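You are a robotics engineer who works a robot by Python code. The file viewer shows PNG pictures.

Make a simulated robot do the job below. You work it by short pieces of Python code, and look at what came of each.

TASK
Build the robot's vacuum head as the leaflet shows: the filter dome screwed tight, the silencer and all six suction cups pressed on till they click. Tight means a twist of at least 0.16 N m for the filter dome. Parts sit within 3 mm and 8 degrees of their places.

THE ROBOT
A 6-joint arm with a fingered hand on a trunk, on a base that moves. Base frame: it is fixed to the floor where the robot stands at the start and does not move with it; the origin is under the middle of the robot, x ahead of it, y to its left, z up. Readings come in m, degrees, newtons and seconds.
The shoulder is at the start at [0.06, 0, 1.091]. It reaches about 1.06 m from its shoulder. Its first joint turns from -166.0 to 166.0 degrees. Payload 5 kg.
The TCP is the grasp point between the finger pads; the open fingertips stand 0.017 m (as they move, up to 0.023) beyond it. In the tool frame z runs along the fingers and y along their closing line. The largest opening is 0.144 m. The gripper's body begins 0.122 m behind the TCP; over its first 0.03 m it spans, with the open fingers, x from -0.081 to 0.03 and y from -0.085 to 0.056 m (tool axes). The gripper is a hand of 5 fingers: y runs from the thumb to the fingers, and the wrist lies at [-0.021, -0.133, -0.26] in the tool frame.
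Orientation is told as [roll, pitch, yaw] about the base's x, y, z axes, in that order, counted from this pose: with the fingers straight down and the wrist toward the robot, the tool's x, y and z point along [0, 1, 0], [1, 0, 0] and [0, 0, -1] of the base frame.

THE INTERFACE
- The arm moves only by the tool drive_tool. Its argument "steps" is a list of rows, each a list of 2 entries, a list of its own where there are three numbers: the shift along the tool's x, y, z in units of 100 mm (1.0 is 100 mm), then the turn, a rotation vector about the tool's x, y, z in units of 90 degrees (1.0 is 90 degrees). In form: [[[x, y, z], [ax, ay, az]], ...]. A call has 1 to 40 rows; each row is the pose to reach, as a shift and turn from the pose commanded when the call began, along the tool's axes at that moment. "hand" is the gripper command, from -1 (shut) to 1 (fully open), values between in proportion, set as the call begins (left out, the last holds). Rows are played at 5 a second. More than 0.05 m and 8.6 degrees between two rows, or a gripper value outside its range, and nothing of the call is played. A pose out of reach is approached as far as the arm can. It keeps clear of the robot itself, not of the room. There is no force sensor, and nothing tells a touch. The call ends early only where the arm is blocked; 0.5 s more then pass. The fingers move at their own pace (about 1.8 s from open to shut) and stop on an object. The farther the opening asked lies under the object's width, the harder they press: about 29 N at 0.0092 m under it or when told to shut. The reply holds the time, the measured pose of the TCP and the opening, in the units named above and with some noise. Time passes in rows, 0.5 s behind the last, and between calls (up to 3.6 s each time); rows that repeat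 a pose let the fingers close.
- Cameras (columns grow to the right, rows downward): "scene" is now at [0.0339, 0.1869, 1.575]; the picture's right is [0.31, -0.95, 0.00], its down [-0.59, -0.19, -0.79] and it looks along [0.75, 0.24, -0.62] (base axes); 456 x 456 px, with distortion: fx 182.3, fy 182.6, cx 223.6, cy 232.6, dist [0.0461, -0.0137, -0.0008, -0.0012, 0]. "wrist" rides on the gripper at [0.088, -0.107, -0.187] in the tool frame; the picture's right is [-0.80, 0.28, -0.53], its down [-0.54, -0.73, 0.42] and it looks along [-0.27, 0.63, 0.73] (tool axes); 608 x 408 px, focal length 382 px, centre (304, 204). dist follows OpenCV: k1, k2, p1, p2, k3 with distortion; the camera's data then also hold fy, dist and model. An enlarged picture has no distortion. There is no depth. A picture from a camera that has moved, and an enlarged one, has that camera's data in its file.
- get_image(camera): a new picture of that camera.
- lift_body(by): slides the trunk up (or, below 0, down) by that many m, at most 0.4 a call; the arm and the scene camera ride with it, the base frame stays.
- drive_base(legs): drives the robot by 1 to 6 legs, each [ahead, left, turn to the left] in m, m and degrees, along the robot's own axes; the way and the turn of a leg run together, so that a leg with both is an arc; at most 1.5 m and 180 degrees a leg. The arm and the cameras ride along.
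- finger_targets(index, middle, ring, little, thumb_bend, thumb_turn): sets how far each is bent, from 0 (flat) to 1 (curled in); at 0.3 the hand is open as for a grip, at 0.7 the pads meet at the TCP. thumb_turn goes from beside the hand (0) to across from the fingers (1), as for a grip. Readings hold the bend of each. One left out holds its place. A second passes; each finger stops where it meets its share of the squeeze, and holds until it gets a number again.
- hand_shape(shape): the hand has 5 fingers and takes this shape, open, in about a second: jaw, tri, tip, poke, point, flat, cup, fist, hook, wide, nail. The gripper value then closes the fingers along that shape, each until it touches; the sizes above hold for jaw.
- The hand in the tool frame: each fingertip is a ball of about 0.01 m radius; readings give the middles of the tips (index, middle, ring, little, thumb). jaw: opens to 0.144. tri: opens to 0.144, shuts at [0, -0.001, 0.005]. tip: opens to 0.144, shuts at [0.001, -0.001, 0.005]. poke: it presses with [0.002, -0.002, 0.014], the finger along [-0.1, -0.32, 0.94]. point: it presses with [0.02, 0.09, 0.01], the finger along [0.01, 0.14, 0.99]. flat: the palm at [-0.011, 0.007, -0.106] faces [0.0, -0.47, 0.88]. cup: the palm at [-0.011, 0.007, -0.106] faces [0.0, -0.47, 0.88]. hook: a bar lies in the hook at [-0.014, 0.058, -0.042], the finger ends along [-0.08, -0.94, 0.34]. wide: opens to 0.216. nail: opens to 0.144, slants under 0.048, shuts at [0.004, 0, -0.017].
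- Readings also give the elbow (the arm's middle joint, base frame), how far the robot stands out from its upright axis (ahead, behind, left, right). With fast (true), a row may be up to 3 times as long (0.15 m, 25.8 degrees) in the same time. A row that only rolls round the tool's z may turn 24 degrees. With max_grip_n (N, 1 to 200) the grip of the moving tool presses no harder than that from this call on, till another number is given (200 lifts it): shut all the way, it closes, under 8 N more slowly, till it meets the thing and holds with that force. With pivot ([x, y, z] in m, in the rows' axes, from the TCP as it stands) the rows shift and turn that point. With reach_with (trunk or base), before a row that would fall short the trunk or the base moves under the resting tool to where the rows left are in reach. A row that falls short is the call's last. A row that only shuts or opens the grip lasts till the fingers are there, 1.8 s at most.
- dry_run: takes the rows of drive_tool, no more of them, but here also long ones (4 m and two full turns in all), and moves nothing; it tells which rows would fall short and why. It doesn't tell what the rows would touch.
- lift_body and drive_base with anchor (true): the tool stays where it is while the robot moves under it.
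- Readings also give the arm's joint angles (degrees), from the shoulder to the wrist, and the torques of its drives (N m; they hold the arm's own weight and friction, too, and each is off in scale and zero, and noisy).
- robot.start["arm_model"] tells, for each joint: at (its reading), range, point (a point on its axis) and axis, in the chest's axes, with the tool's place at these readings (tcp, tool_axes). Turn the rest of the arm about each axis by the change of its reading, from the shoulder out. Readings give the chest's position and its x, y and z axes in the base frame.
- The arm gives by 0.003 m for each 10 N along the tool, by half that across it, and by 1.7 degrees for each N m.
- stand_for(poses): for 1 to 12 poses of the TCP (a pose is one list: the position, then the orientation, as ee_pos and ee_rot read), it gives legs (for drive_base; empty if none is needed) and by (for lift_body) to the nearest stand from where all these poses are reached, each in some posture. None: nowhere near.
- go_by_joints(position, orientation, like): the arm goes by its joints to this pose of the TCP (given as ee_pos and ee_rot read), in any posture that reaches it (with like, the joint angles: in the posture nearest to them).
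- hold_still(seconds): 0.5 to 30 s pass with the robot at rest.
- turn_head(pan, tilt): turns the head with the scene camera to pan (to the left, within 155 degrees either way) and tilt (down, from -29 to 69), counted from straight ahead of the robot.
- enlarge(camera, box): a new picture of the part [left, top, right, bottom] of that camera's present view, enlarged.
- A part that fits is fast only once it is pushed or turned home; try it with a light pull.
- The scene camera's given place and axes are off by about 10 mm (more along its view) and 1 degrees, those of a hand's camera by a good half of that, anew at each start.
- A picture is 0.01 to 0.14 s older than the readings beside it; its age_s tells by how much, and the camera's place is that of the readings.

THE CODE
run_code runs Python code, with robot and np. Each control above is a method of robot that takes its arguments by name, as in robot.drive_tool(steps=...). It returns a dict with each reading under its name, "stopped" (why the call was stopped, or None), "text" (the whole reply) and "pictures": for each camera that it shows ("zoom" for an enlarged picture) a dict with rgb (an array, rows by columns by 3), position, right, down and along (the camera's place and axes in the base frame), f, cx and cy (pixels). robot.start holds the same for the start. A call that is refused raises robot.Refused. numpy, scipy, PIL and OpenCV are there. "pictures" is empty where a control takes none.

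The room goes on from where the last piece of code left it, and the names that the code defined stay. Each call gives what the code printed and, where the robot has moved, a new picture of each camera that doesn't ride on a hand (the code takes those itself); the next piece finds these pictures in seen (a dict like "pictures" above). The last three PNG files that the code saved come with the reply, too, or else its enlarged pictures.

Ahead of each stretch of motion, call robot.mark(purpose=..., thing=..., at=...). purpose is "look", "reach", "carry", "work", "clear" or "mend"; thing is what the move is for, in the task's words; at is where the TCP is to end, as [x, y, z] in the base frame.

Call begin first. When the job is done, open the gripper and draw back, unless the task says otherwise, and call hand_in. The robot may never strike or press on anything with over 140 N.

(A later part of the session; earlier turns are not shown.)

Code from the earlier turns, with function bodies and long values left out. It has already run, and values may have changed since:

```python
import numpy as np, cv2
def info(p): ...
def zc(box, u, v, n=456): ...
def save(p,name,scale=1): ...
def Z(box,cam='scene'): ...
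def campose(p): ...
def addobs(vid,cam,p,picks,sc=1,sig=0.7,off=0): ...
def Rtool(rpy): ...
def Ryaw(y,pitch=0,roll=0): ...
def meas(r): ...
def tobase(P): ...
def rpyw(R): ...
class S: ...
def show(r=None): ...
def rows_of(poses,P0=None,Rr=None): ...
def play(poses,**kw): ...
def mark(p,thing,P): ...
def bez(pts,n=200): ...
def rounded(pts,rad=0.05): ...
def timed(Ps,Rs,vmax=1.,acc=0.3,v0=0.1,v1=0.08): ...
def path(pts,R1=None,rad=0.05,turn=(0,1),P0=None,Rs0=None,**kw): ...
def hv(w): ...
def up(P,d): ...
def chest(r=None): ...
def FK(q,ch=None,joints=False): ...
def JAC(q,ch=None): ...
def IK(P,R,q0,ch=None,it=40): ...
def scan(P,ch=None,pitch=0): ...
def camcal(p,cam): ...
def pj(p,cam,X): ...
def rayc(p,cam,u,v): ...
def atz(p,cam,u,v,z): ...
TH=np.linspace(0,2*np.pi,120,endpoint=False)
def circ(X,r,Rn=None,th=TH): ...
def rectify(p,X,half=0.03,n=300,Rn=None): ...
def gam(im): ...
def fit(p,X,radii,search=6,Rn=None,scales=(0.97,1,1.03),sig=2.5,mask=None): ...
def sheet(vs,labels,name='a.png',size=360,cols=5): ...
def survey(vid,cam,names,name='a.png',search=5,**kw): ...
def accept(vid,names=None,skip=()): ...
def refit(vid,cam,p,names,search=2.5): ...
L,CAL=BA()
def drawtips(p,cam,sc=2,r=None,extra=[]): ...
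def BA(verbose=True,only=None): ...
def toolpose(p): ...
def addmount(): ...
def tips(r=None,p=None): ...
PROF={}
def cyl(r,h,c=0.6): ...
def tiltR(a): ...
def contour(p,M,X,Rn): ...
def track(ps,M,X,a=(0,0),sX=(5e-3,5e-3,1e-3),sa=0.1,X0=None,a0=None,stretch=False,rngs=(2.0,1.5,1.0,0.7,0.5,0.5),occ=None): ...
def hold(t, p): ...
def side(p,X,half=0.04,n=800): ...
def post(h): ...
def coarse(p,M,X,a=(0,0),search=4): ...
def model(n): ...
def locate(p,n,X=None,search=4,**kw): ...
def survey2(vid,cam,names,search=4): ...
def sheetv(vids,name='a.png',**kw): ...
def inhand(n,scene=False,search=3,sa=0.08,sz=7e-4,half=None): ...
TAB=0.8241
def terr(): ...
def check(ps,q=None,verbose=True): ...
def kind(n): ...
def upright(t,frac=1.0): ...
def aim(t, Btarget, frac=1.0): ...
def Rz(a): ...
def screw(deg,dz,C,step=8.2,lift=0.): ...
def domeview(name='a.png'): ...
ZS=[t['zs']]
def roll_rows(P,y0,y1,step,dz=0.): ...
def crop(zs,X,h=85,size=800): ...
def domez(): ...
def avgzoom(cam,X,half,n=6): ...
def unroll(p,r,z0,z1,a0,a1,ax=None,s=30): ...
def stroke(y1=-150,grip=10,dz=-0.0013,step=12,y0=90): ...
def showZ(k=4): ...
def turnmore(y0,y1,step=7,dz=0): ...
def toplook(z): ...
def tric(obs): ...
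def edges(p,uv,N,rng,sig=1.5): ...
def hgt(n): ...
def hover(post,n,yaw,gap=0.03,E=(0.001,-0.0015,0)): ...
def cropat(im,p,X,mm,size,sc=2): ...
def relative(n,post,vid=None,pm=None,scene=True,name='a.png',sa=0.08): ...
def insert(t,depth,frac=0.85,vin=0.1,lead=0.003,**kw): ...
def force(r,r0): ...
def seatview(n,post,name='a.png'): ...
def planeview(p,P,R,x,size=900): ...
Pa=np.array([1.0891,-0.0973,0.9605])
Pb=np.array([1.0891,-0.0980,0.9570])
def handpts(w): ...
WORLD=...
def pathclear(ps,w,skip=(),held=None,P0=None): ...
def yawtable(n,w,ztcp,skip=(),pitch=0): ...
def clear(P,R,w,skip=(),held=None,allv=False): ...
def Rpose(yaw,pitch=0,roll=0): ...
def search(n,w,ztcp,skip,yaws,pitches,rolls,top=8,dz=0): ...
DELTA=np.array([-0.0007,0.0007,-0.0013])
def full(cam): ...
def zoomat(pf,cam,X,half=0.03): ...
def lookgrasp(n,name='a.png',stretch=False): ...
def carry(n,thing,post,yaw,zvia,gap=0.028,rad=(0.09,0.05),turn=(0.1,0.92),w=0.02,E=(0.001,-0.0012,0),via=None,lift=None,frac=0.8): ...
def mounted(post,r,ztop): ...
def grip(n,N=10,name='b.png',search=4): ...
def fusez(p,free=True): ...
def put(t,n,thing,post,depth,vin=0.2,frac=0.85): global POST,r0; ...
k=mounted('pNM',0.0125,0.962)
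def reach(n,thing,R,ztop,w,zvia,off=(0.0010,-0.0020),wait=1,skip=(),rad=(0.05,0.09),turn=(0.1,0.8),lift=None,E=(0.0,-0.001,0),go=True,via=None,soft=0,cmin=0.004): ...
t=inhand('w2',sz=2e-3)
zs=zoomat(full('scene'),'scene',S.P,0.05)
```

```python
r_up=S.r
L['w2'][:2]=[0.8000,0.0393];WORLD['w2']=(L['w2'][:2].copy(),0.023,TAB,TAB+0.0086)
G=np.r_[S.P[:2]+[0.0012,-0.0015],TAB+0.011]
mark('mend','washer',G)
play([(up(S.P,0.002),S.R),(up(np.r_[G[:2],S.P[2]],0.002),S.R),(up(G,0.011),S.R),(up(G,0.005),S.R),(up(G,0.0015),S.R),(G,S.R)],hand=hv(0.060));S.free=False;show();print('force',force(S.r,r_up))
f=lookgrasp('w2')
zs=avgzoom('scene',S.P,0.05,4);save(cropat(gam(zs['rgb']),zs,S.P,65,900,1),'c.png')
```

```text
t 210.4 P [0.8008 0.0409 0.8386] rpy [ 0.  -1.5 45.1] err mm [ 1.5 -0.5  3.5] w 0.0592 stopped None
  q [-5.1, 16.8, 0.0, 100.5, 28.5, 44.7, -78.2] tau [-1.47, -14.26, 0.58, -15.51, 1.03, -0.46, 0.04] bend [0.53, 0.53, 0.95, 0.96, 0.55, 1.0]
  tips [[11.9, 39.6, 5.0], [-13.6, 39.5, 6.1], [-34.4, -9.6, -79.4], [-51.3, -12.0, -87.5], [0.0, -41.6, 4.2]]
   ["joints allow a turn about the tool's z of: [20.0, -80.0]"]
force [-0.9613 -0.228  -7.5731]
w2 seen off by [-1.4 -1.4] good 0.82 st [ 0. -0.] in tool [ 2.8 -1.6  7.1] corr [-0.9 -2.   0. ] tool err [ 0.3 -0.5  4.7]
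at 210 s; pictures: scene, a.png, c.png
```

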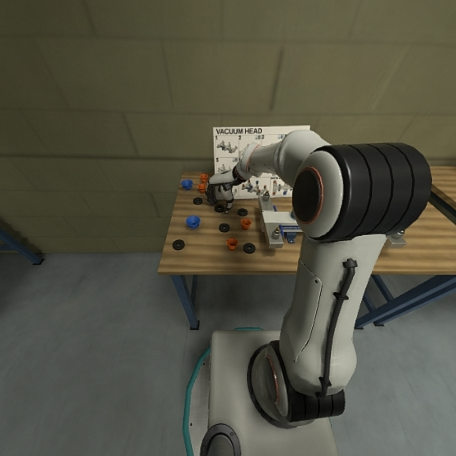

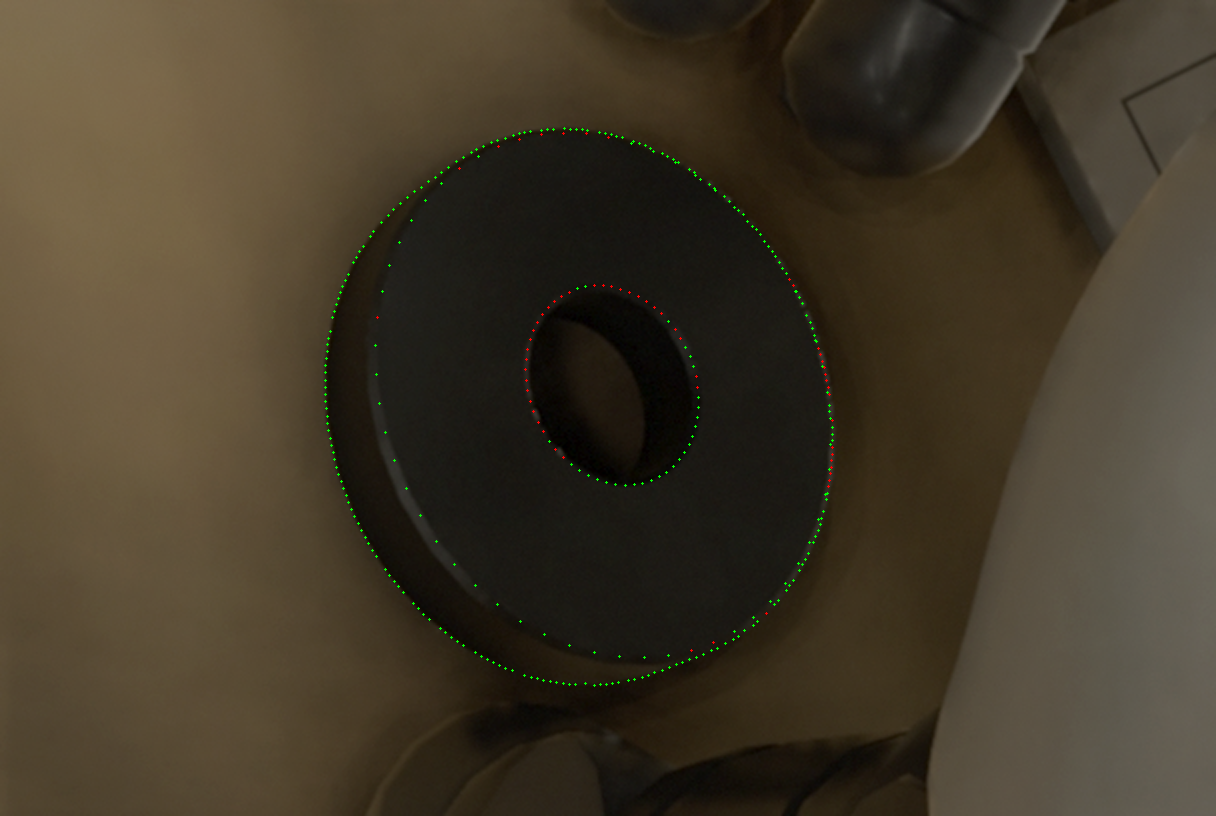

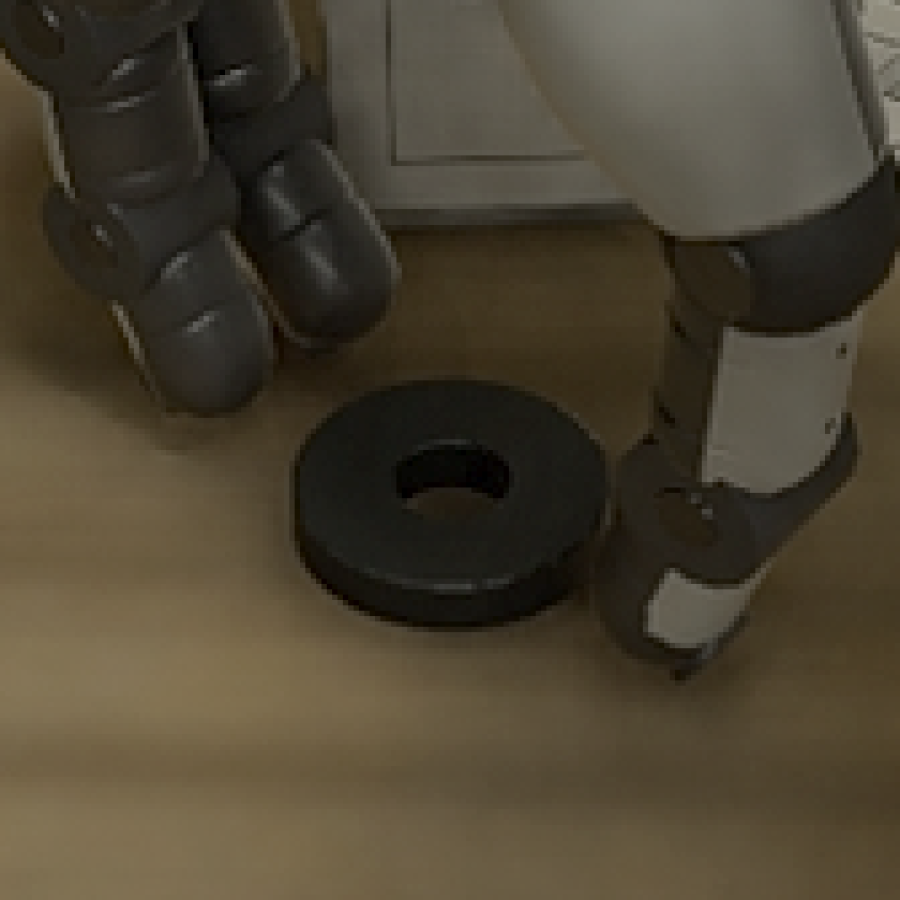

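```python
def onplane(p,u,v,P,R,x):
    o,d=rayc(p,p['cam'],u,v);o=R.T@(o-P);d=R.T@d;return np.round((o+d*(x-o[0])/d[0])*1000,1)
print('index nail',onplane(ZS[2],341/2,479/2,Pa,Ryaw(90),0.012),'thumb low',onplane(ZS[2],622/2,450/2,Pa,Ryaw(90),0.0))
print('middle nail',onplane(ZS[-1],608/2,497/2,Pb,Ryaw(-92),-0.0127),'thumb nail',onplane(ZS[-1],325/2,466/2,Pb,Ryaw(-92),0.0))
def planeview2(p,P,R,x,yc,size=640,half=0.024):
    Rn=np.stack([R[:,1],-R[:,2],R[:,0]],1);X=P+R@[x,yc,0.0]
    im=gam(rectify(p,X,half,size,Rn)).copy();k=size/2/half
    for y in range(-100,101,10):
        u=int(size/2+(y/1000-yc)*k);cv2.line(im,(u,0),(u,size),(0,160,0),1);cv2.putText(im,str(y),(u+2,12),0,0.4,(0,255,0))
    for z in range(-160,41,10):
        v=int(size/2+z/1000*k);cv2.line(im,(0,v),(size,v),(0,160,0),1);cv2.putText(im,str(z),(2,v-2),0,0.4,(0,255,0))
    return im
save(np.hstack([planeview2(ZS[2],Pa,Ryaw(90),0.012,0.04),planeview2(ZS[-1],Pb,Ryaw(-92),0.0,-0.04),planeview2(ZS[-1],Pb,Ryaw(-92),-0.0127,0.04)]),'a.png')
Pn,Rn_=meas(S.r);Pn=Pn+Rn_@DELTA
im=cv2.resize(gam(zs['rgb']),None,fx=8,fy=8,interpolation=cv2.INTER_CUBIC);Rc,tc=camcal(zs,'scene')
for T in np.array(S.r['fingertips'])[[0,1,4]]@Rn_.T+Pn:
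    d=(T-tc);d/=np.linalg.norm(d);a=np.cross(d,[0,0,1]);a/=np.linalg.norm(a);Rq=np.stack([a,np.cross(d,a),d],1)
    for u,v in pj(zs,'scene',np.vstack([circ(T,0.01,Rq,TH[::4]),T])): cv2.circle(im,(int((u+.5)*8),int((v+.5)*8)),2,(0,255,0),-1)
    u,v=pj(zs,'scene',np.r_[T[:2],TAB])[0];cv2.drawMarker(im,(int((u+.5)*8),int((v+.5)*8)),(255,0,0),cv2.MARKER_CROSS,12,1);print('tip centre above table',round((T[2]-TAB)*1000,1))
save(cropat(im,zs,S.P,60,1000,8),'b.png')
```

```text
index nail [12.  39.  17.4] thumb low [  0.  -49.1  15.9]
middle nail [-12.7  42.4  18.1] thumb nail [  0.  -39.4  20.1]
tip centre above table 11.9
tip centre above table 10.8
tip centre above table 10.5
at 210 s; pictures: a.png, b.png
```

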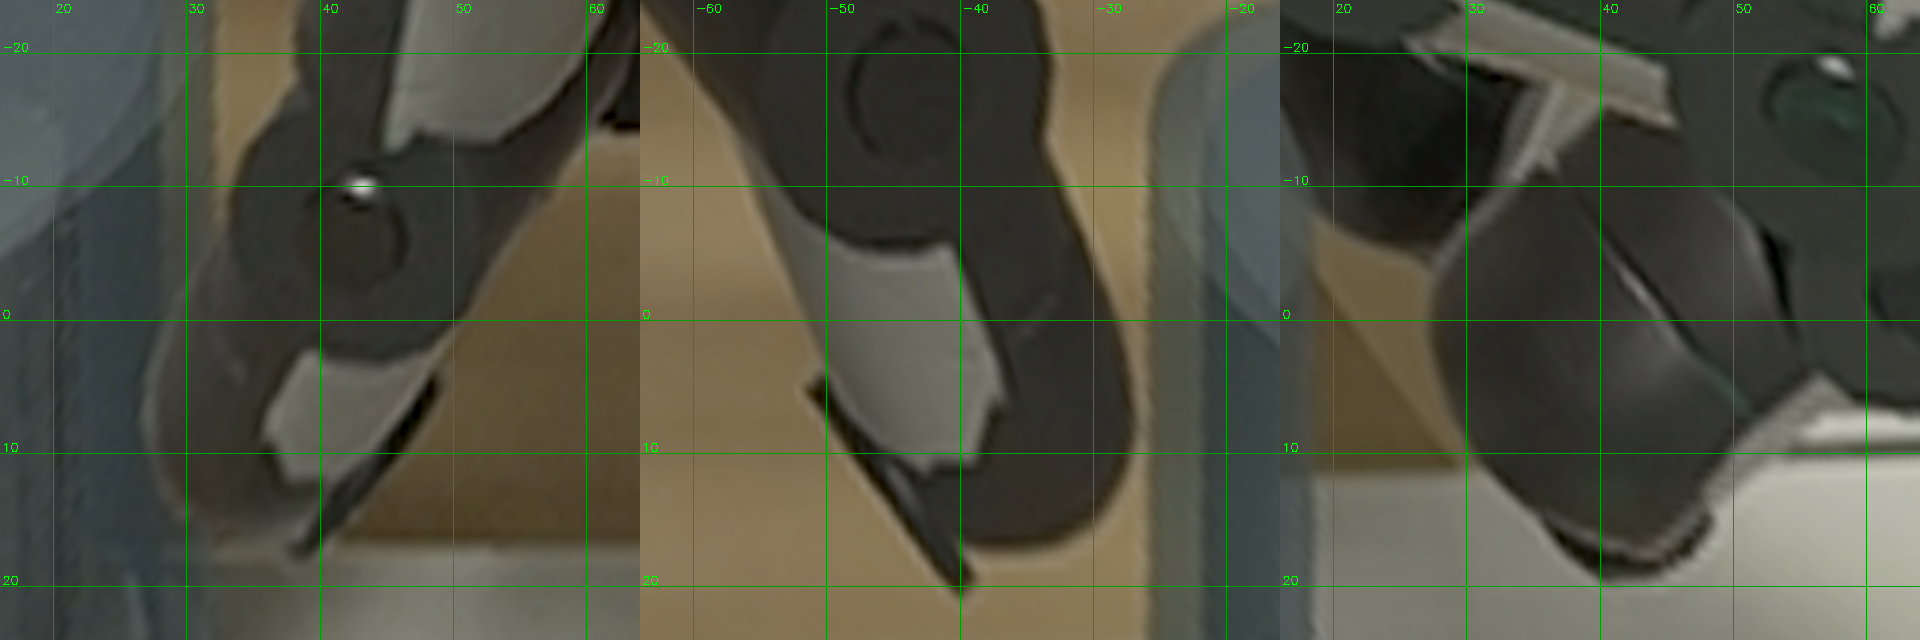

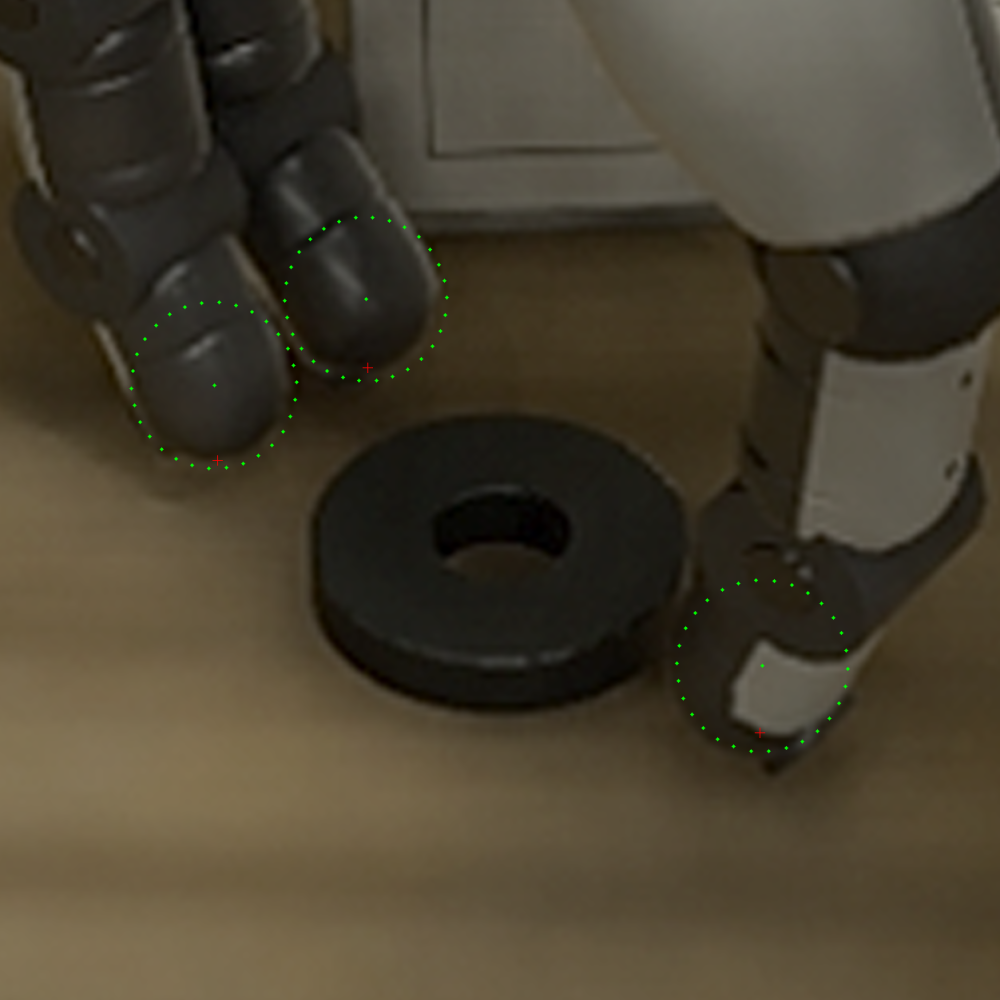

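```python
import inspect
a=full('scene');b=full('wrist')
import cv2
save(np.hstack([cv2.resize(a['rgb'],(816,816)),cv2.resize(b['rgb'],(1184,816))]),'a.png')
z=avgzoom('wrist',np.r_[L['w2'][:2],TAB+0.004],0.05,2);zs=avgzoom('scene',np.r_[L['w2'][:2],TAB+0.004],0.07,2)
save(np.hstack([cv2.resize(gam(z['rgb']),(900,900)),cv2.resize(gam(zs['rgb']),(900,900))]),'b.png')
show()
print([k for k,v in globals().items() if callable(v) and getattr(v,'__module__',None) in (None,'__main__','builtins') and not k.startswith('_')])
```

```text
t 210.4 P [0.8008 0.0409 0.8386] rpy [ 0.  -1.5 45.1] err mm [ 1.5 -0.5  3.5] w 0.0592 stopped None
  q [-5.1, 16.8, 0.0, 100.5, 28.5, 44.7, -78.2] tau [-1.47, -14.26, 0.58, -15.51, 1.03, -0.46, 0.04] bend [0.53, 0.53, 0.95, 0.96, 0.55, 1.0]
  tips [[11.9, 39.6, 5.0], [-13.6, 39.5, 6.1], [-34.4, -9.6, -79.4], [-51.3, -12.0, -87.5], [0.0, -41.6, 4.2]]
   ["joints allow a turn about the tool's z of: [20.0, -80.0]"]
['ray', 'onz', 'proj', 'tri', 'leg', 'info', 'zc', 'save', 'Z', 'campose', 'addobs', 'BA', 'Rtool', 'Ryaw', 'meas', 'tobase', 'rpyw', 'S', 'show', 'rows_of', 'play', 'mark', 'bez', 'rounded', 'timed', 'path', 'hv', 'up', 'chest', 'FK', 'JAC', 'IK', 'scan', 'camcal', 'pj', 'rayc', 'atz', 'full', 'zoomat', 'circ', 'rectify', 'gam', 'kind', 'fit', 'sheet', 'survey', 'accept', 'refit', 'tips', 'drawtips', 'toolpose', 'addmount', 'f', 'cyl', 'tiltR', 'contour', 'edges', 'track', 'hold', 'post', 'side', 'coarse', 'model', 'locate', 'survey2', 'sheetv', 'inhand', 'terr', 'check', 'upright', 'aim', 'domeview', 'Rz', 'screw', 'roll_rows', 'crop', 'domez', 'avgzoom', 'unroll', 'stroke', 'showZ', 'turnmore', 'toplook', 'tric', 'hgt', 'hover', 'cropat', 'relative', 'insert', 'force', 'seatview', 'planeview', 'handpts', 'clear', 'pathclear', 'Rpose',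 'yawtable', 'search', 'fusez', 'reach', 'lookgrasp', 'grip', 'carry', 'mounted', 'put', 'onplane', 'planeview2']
at 210 s; pictures: a.png, b.png
```

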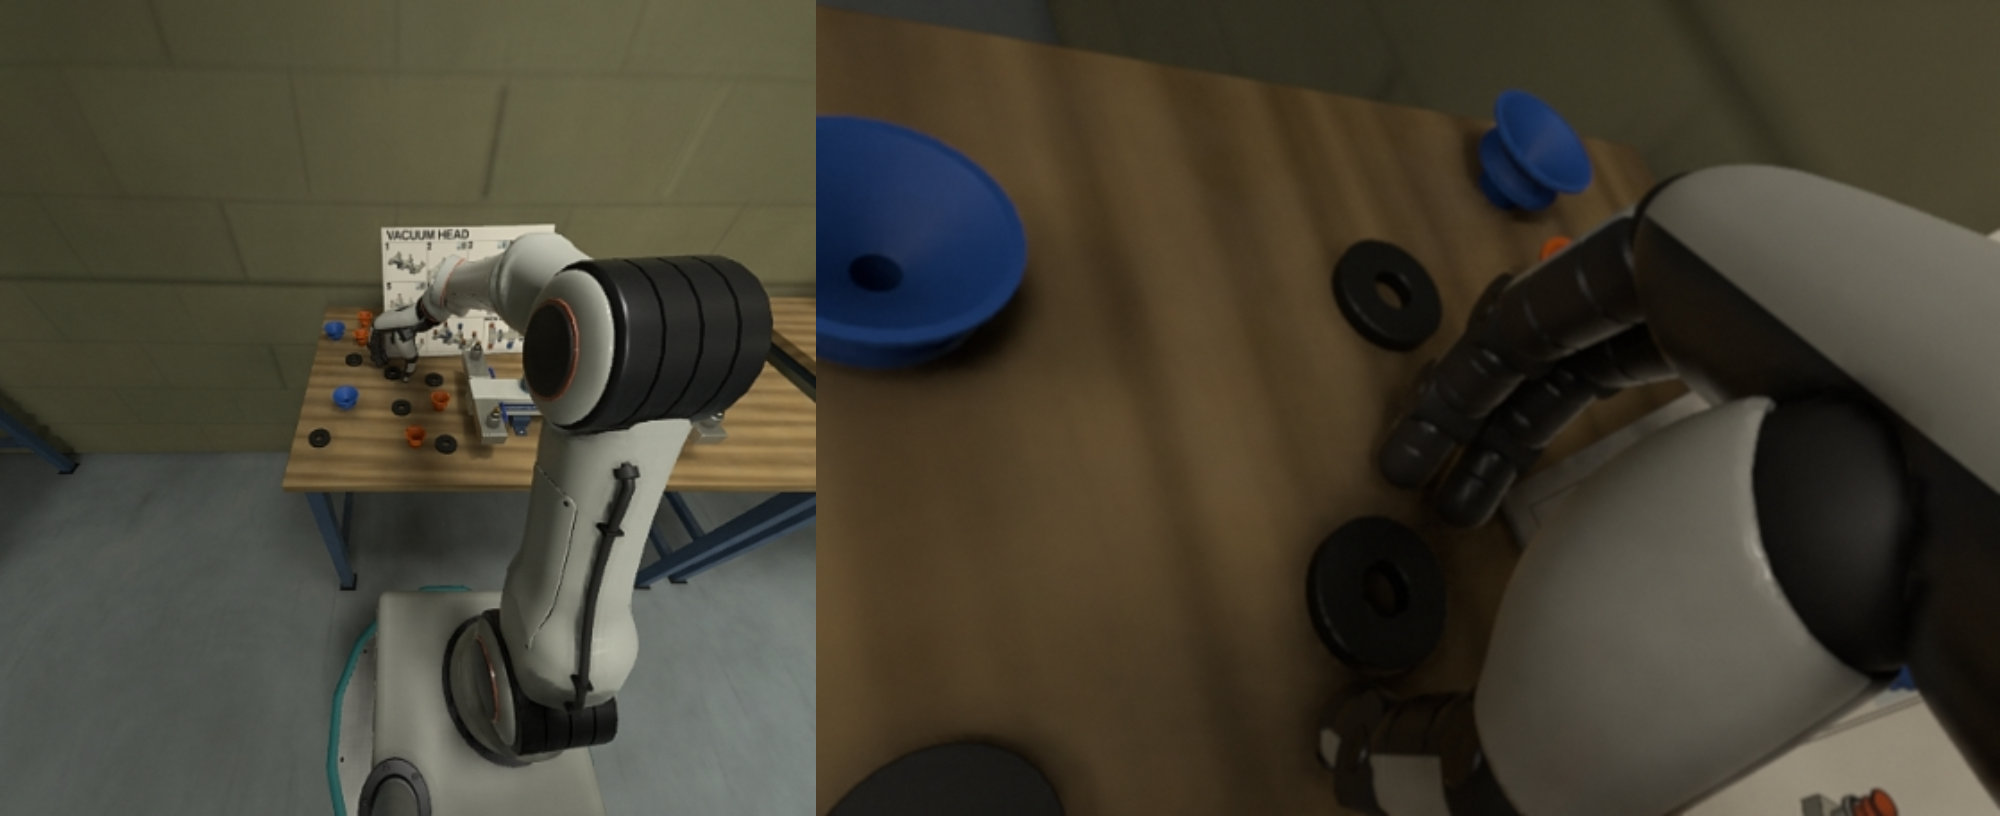

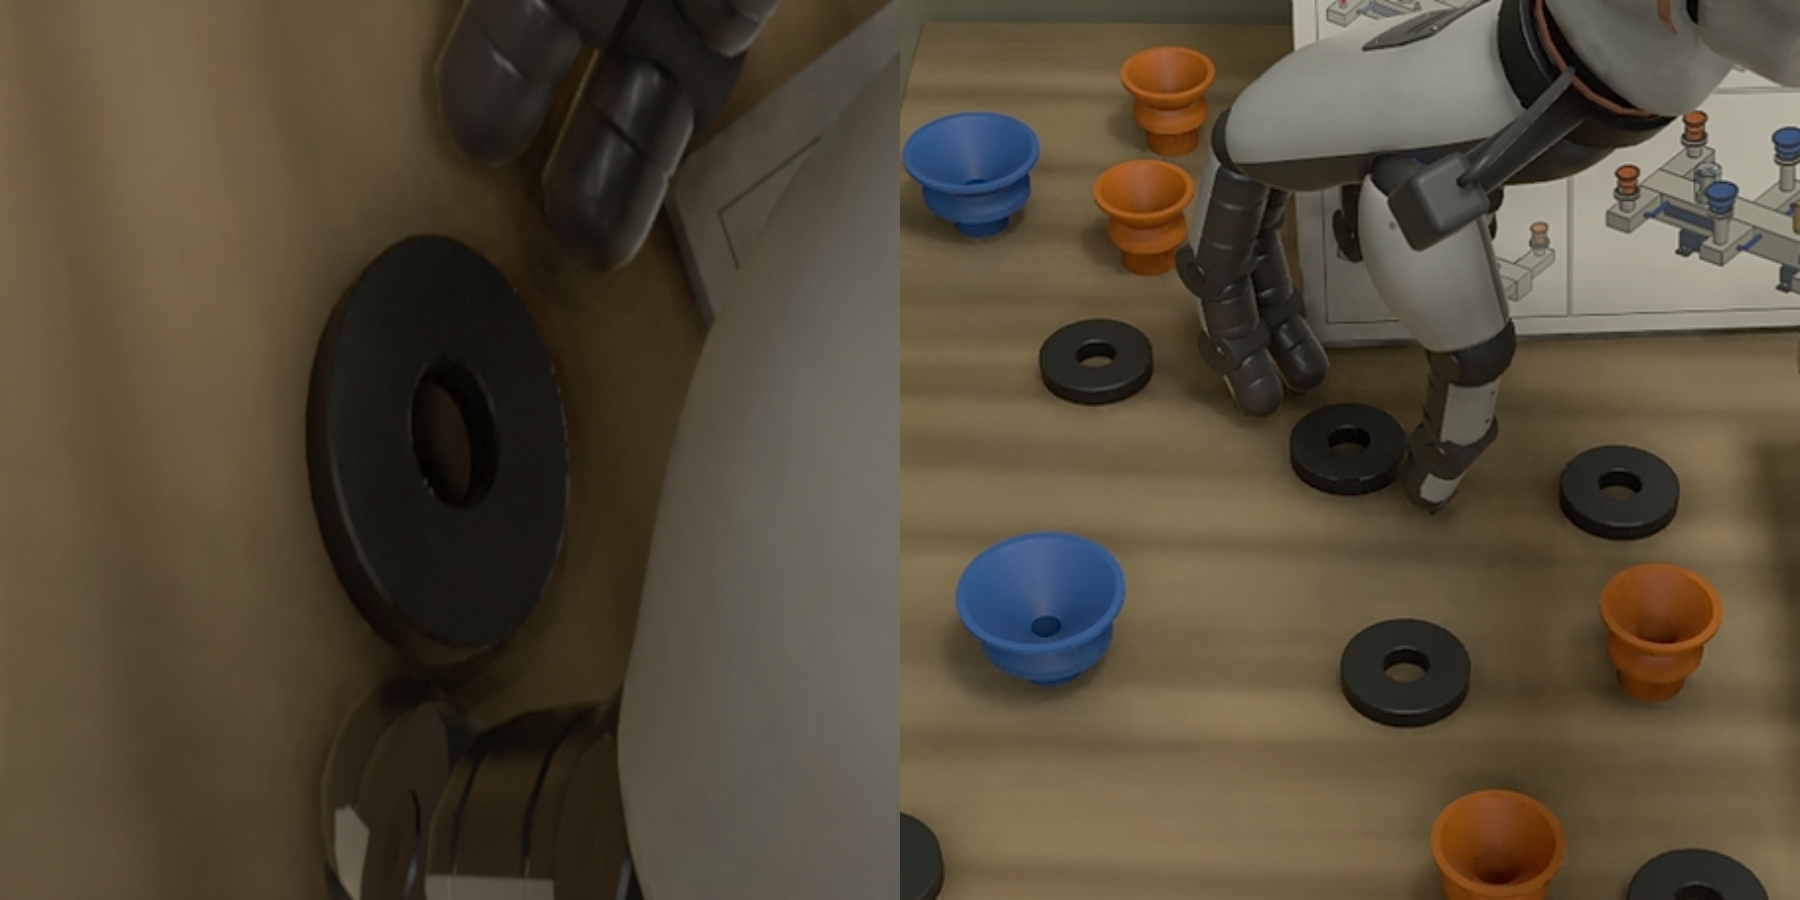

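```python
Rn=Rpose(45,-2.2,2.0)
C=np.array([0.001,-0.002,0.010])
Cw=S.P+S.R@C+np.array([-0.0009,-0.002,0])
G=Cw-Rn@C;G[2]=TAB+0.0098
print(G,S.P,clear(G,Rn,0.06,('w2',),allv=True))
rA=S.r
mark('mend','washer',G)
play([(G,Rn),(G,Rn)],hand=-1,max_grip_n=8);show();print(force(S.r,rA))
z=avgzoom('wrist',np.r_[L['w2'][:2],TAB+0.004],0.04,2);zs=avgzoom('scene',np.r_[L['w2'][:2],TAB+0.004],0.045,3)
save(np.hstack([cv2.resize(gam(z['rgb']),(990,990)),cv2.resize(gam(zs['rgb']),(990,990))]),'b.png')
```

```text
[0.7976 0.0397 0.8339] [0.7993 0.0414 0.8351] {'leaflet': 15, 'plate': 15, 'w1': 31, 'w3': 39}
t 211.3 P [0.7987 0.0415 0.8376] rpy [-2.   1.2 44.7] err mm [1.  1.7 3.7] w 0.0465 stopped None
  q [-7.1, 17.0, 0.0, 99.1, 21.5, 44.1, -71.4] tau [-0.75, -15.01, 0.85, -12.65, 0.04, -0.1, -0.08] bend [0.55, 0.59, 0.95, 0.96, 0.58, 1.0]
  tips [[12.2, 37.1, 5.0], [-12.6, 29.1, 5.5], [-34.4, -9.6, -79.4], [-51.3, -12.0, -87.5], [-0.3, -32.6, 4.1]]
   ["joints allow a turn about the tool's z of: [20.0, -80.0]"]
[ 3.4227 -4.0431  0.0755]
at 211 s; pictures: scene, b.png
```

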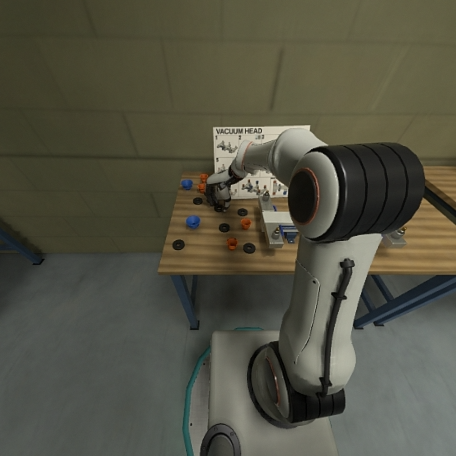

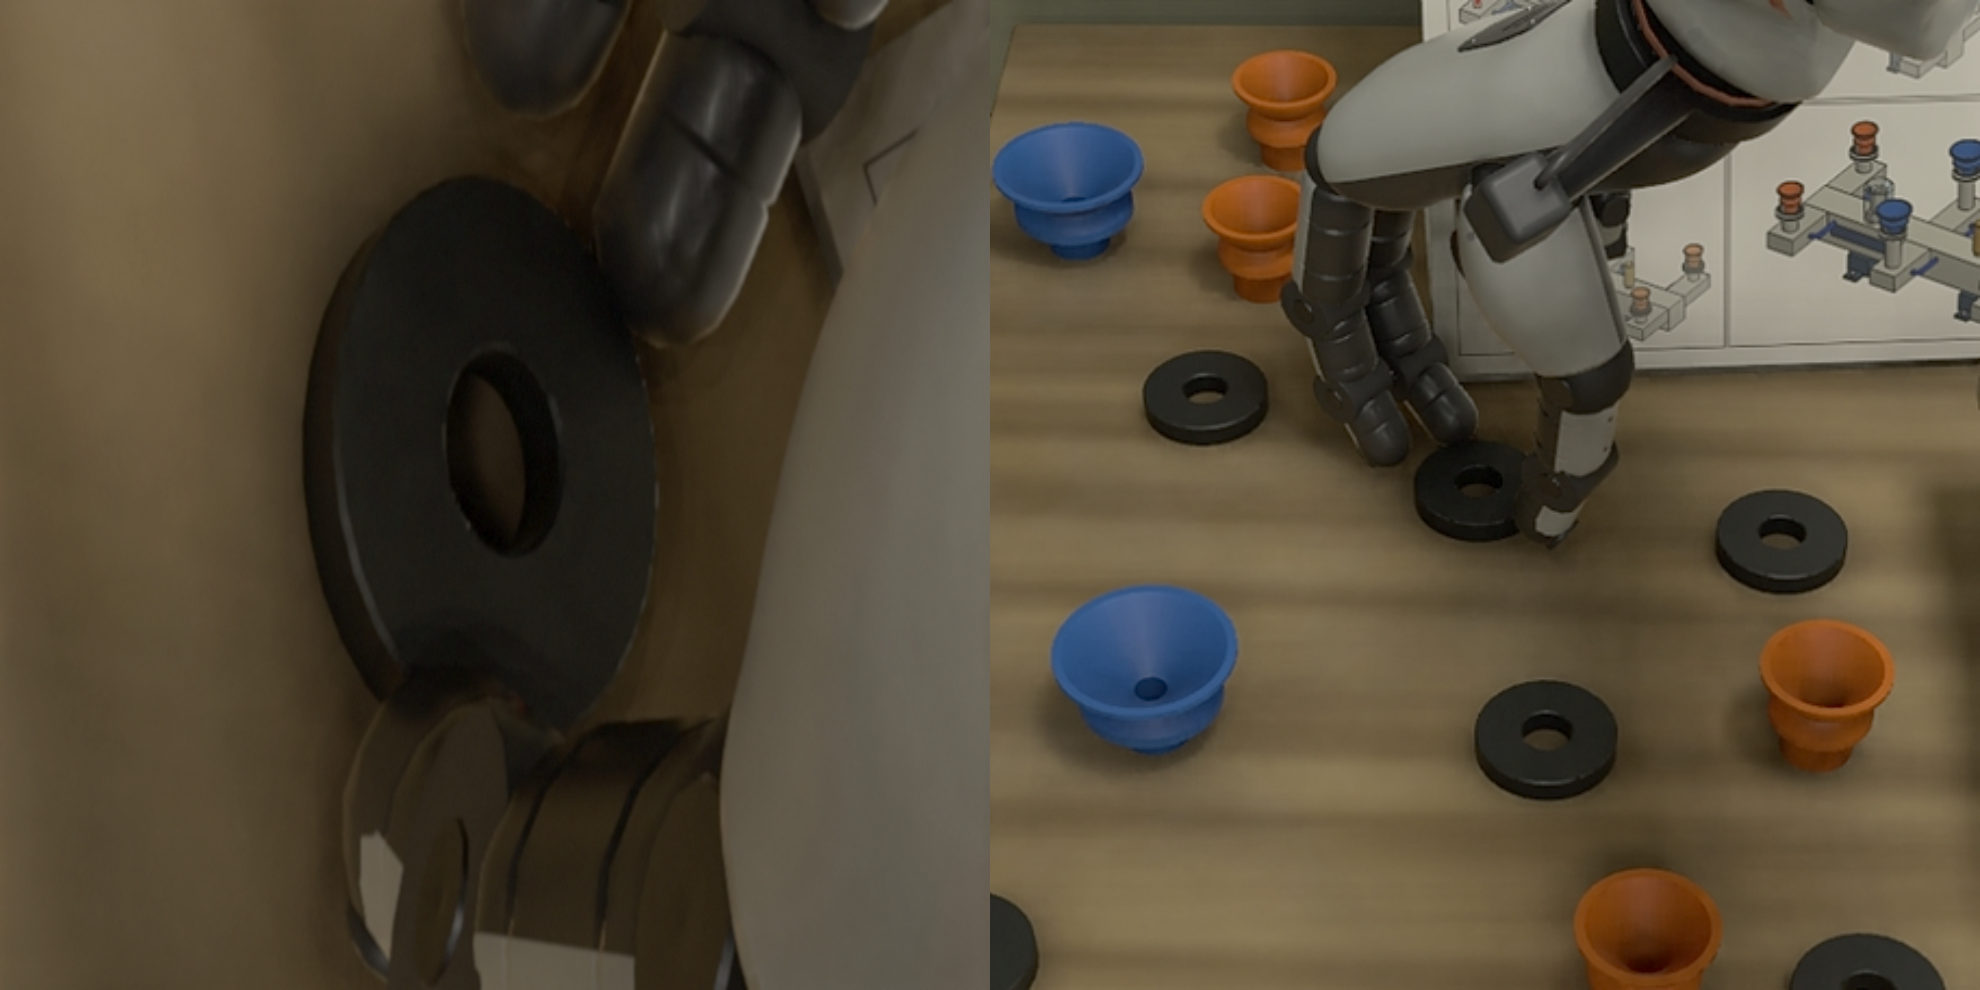

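```python
r=robot.get_image(camera='wrist');show(r);print(force(r,rA))
f=lookgrasp('w2')
# earlier attempt's log
for P_,R_,r_ in S.log[-8:]: print(r_['t'],np.round(P_,4),r_['gripper_width'],np.round(np.array(r_['fingertips'])[[0,1,4]]*1000,1).tolist())
```

```text
Traceback (most recent call last):
  File "code95", line 2, in <module>
    r=robot.get_image(camera='wrist');show(r);print(force(r,rA))
                                      ~~~~^^^
  File "code13", line 14, in show
    P,R=meas(r)
        ~~~~^^^
  File "code13", line 6, in meas
    def meas(r): return RW@np.array(r['ee_pos']),Rtool(r['ee_rot'])
                                    ~^^^^^^^^^^
KeyError: 'ee_pos'
at 211 s; pictures: none, as the robot has not moved
```

```python
print(r['text'])
f=lookgrasp('w2')
for P_,R_,r_ in S.log[-8:]: print(r_['t'],np.round(P_,4),r_['gripper_width'],np.round(np.array(r_['fingertips'])[[0,1,4]]*1000,1).tolist())
```

```text
taken
w2 seen off by [-2.7 -0.1] good 0.76 st [0. 0.] in tool [ 2.1 -1.6  6. ] corr [-0.3 -1.5  0. ] tool err [-0.2  2.1  4.8]
194.7 [ 0.8467 -0.2334  0.8711] 0.016 [[13.1, 20.7, 5.6], [-12.5, 16.7, 4.6], [0.1, -16.9, 3.9]]
198.0 [ 1.193  -0.1961  1.0593] 0.0154 [[12.1, 19.7, 4.4], [-12.7, 16.1, 5.7], [-0.9, -17.9, 4.6]]
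200.4 [ 1.192  -0.1974  0.9553] 0.0157 [[12.4, 19.9, 5.5], [-13.2, 16.4, 6.3], [-0.9, -17.9, 4.6]]
206.0 [0.7981 0.0429 0.8391] 0.0596 [[11.3, 39.9, 5.6], [-13.2, 40.6, 6.2], [-0.3, -42.3, 4.2]]
207.5 [0.7981 0.0429 0.8391] 0.0321 [[12.9, 23.5, 6.5], [-13.2, 23.5, 6.2], [0.8, -34.1, 5.7]]
208.5 [0.7981 0.0429 0.8511] 0.0186 [[13.5, 15.8, 4.4], [-12.9, 16.4, 5.3], [0.2, -20.5, 3.9]]
210.4 [0.7993 0.0414 0.8351] 0.0592 [[11.9, 39.6, 5.0], [-13.6, 39.5, 6.1], [0.0, -41.6, 4.2]]
211.3 [0.7976 0.0397 0.8339] 0.0465 [[12.2, 37.1, 5.0], [-12.6, 29.1, 5.5], [-0.3, -32.6, 4.1]]
at 211 s; pictures: a.png
```

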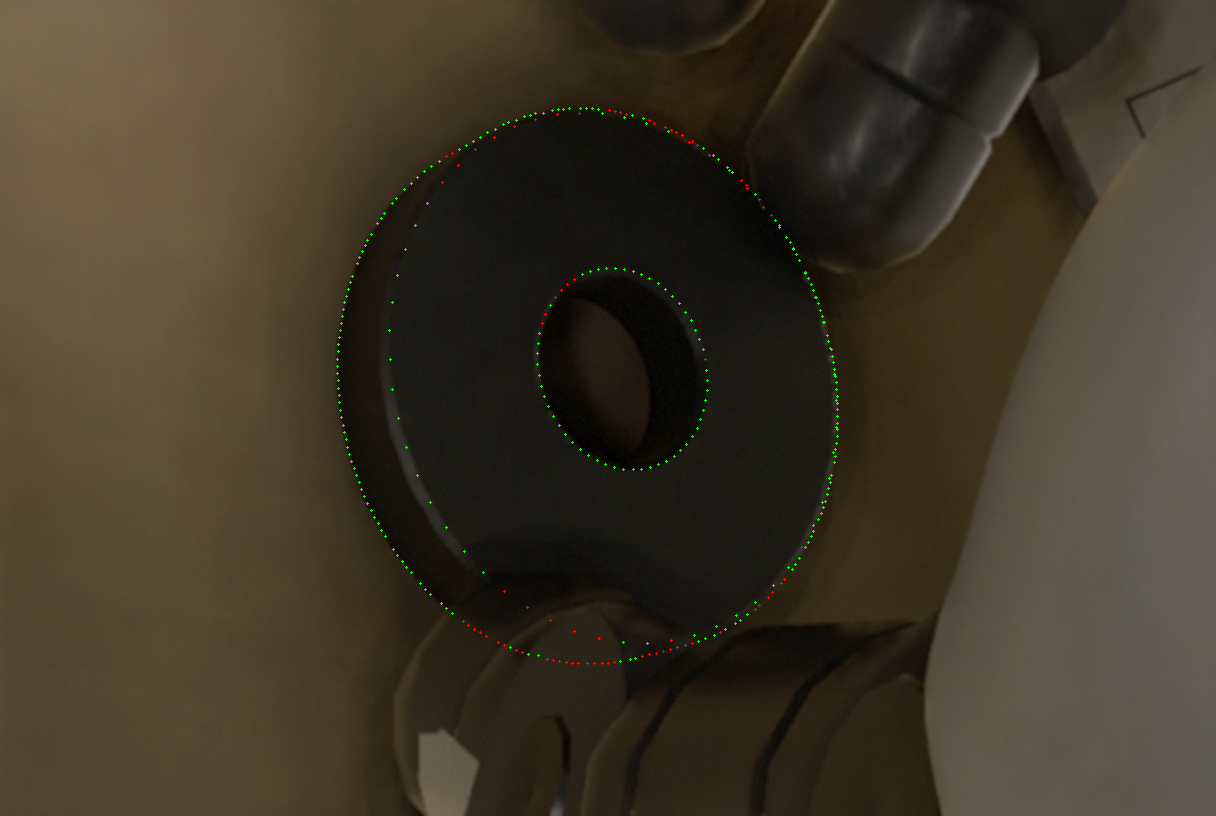

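```python
mark('mend','washer',up(S.P,0.003))
play([(up(S.P,0.002),S.R),(up(S.P,0.003),S.R)]);show();print(force(S.r,rA))
z=avgzoom('wrist',np.r_[L['w2'][:2],TAB+0.004],0.04,2);zs=avgzoom('scene',np.r_[L['w2'][:2],TAB+0.004],0.045,3)
save(np.hstack([cv2.resize(gam(z['rgb']),(990,990)),cv2.resize(gam(zs['rgb']),(990,990))]),'b.png')
```

```text
t 212.3 P [0.7983 0.0418 0.8381] rpy [-2.   1.7 44.8] err mm [0.6 2.1 1.2] w 0.0407 stopped None
  q [-7.3, 17.0, 0.0, 98.8, 20.5, 44.6, -70.8] tau [-1.51, -15.92, 0.63, -16.47, 0.72, -0.51, 0.0] bend [0.56, 0.61, 0.98, 0.99, 0.59, 1.0]
  tips [[11.9, 34.9, 5.7], [-11.7, 26.3, 5.1], [-35.3, -8.5, -86.2], [-51.5, -10.2, -94.4], [0.3, -28.9, 3.6]]
   ["joints allow a turn about the tool's z of: [20.0, -80.0]"]
[ 1.0048 -0.8085  2.4632]
at 212 s; pictures: scene, b.png
```

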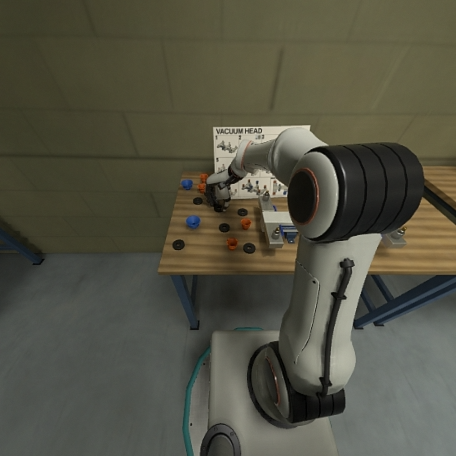

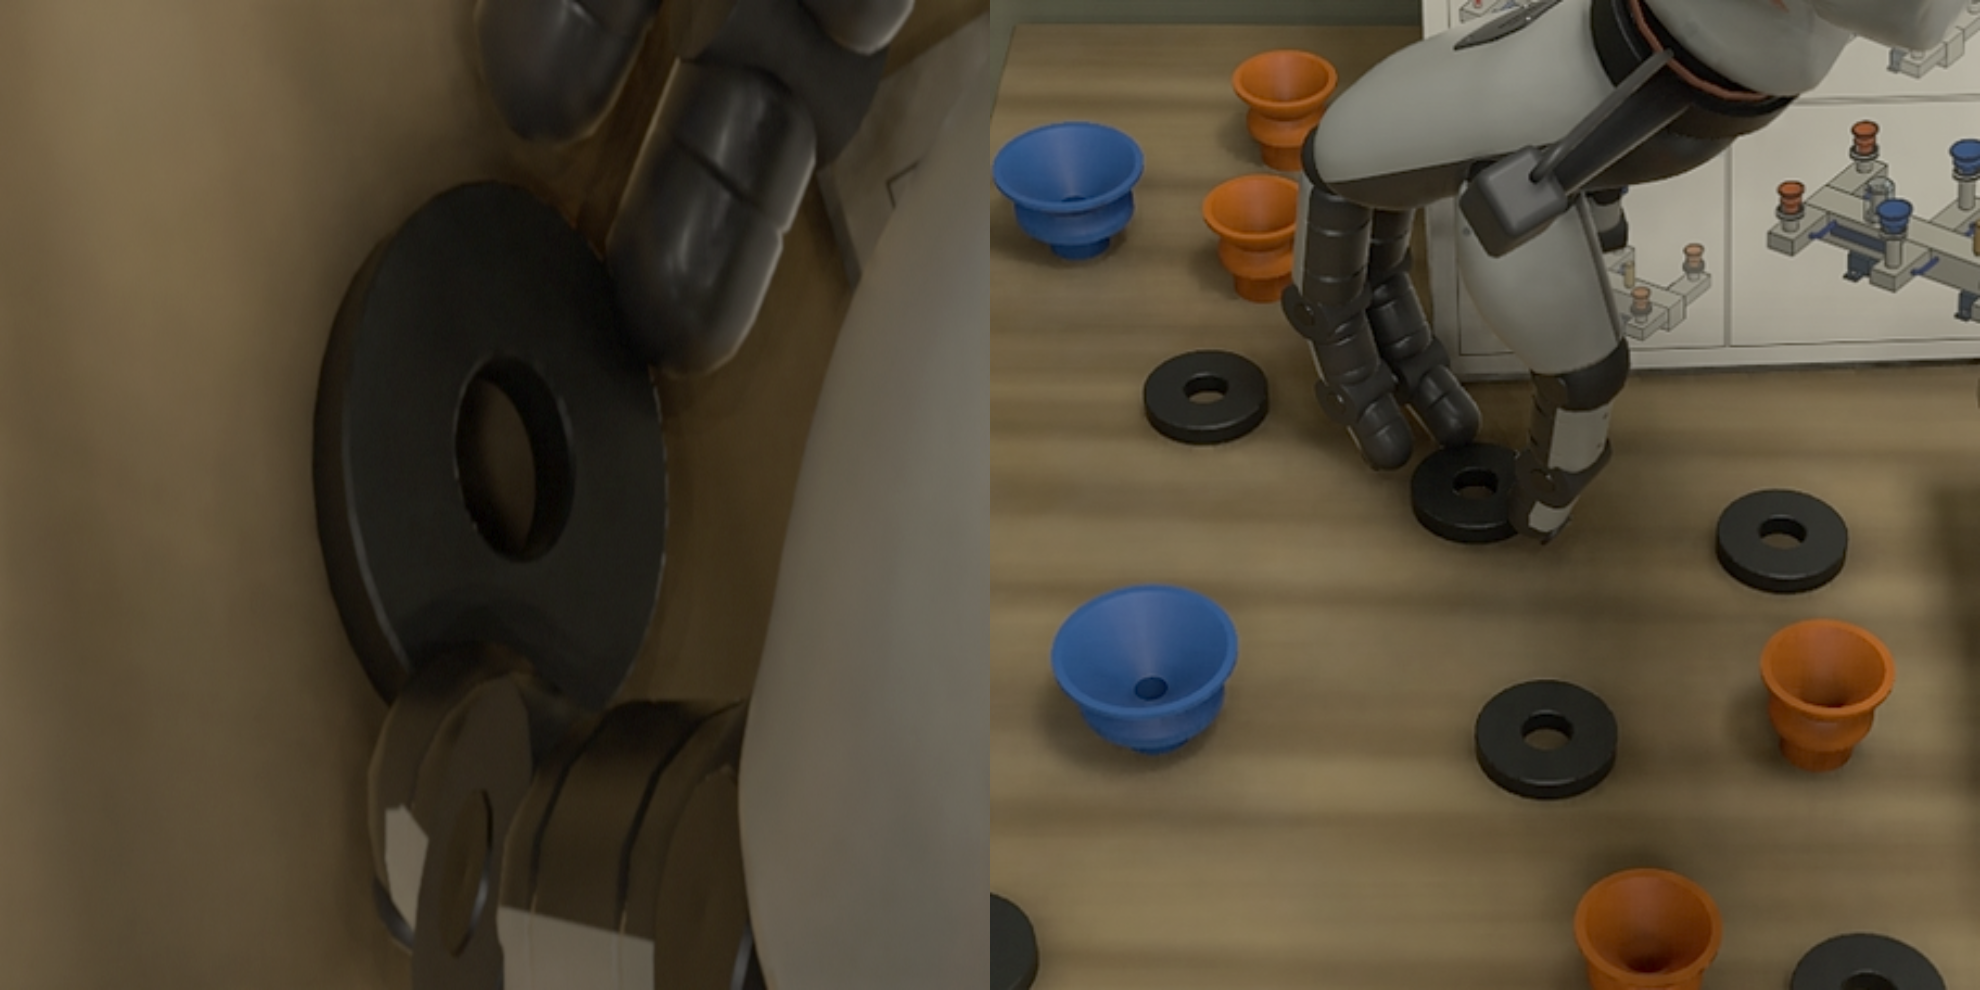

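```python
f=lookgrasp('w2');print(f['X'])
Rn=Rpose(45,0,0)
G=np.r_[f['X'][:2]+[0.001,-0.002],TAB+0.04]
for w in (0.06,0.1,0.144): print(w,clear(G,Rn,w,('w2',),allv=True))
```

```text
w2 seen off by [-2.4  0.9] good 0.68 st [0. 0.] in tool [ 2.8 -0.9  7. ] corr [-1.2 -1.5 -0. ] tool err [1.  3.1 2.9]
[0.7976 0.0402 0.8327]
0.06 {'leaflet': 31, 'plate': 32, 'w1': 46, 'w3': 48}
0.1 {'plate': 24, 'leaflet': 24, 'w1': 30, 'w3': 39}
0.144 {'w1': 19, 'leaflet': 25, 'plate': 27, 'w3': 34}
at 212 s; pictures: a.png
```

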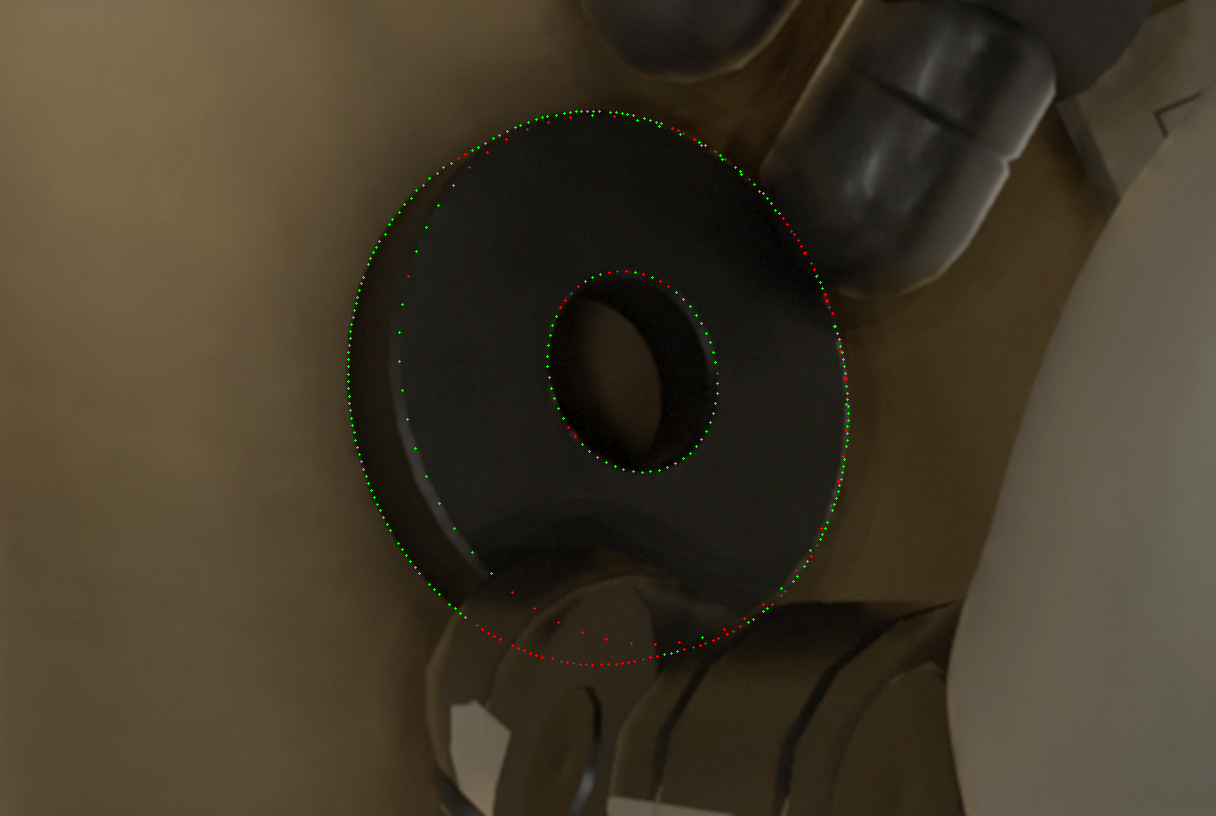

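```python
L['w2'][:2]=[0.7985,0.038]
G=np.r_[L['w2'][:2]-(Rn@[0.003,0,0])[:2]+[0,0.001],TAB+0.034]
mark('mend','washer',G)
play([(up(S.P,0.002),S.R)]+path([G],Rn,vmax=0.1),hand=hv(0.08))
S.r=robot.hand_shape(shape='nail');show()
play([(up(G,-0.006),Rn)]*4,hand=hv(0.05),max_grip_n=200);show()
z=avgzoom('wrist',np.r_[L['w2'][:2],TAB+0.015],0.05,2);zs=avgzoom('scene',np.r_[L['w2'][:2],TAB+0.004],0.045,3)
save(np.hstack([cv2.resize(gam(z['rgb']),(990,990)),cv2.resize(gam(zs['rgb']),(990,990))]),'b.png')
```

```text
t 215.4 P [0.8004 0.0388 0.8569] rpy [-0.1  0.2 45.1] err mm [-0.2 -2.3 -1.2] w 0.1329 stopped None
  q [-5.7, 16.0, 0.0, 98.1, 22.3, 48.1, -73.5] tau [-0.6, -18.67, 0.87, -20.09, 1.76, -0.69, 0.03] bend [0.31, 0.92, 0.95, 0.96, 0.34, 0.97]
  tips [[0.4, 77.6, 4.7], [-12.3, -5.2, -63.7], [-34.2, -10.1, -79.5], [-51.9, -10.5, -87.1], [0.1, -82.4, 2.6]]
t 217.1 P [0.8017 0.0398 0.8508] rpy [-0.1  0.2 45.1] err mm [ 1.1 -1.4 -1.3] w 0.07 stopped None
  q [-5.7, 16.3, 0.0, 98.5, 23.0, 47.4, -74.0] tau [-0.37, -18.3, 0.05, -19.7, 1.77, -0.78, 0.12] bend [0.59, 0.93, 0.95, 0.96, 0.48, 1.0]
  tips [[0.2, 38.3, -4.8], [-12.2, -4.7, -66.7], [-34.2, -10.1, -79.5], [-51.9, -10.5, -87.1], [0.6, -41.8, -2.0]]
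   ["joints allow a turn about the tool's z of: [20.0, -80.0]"]
at 217 s; pictures: scene, b.png
```

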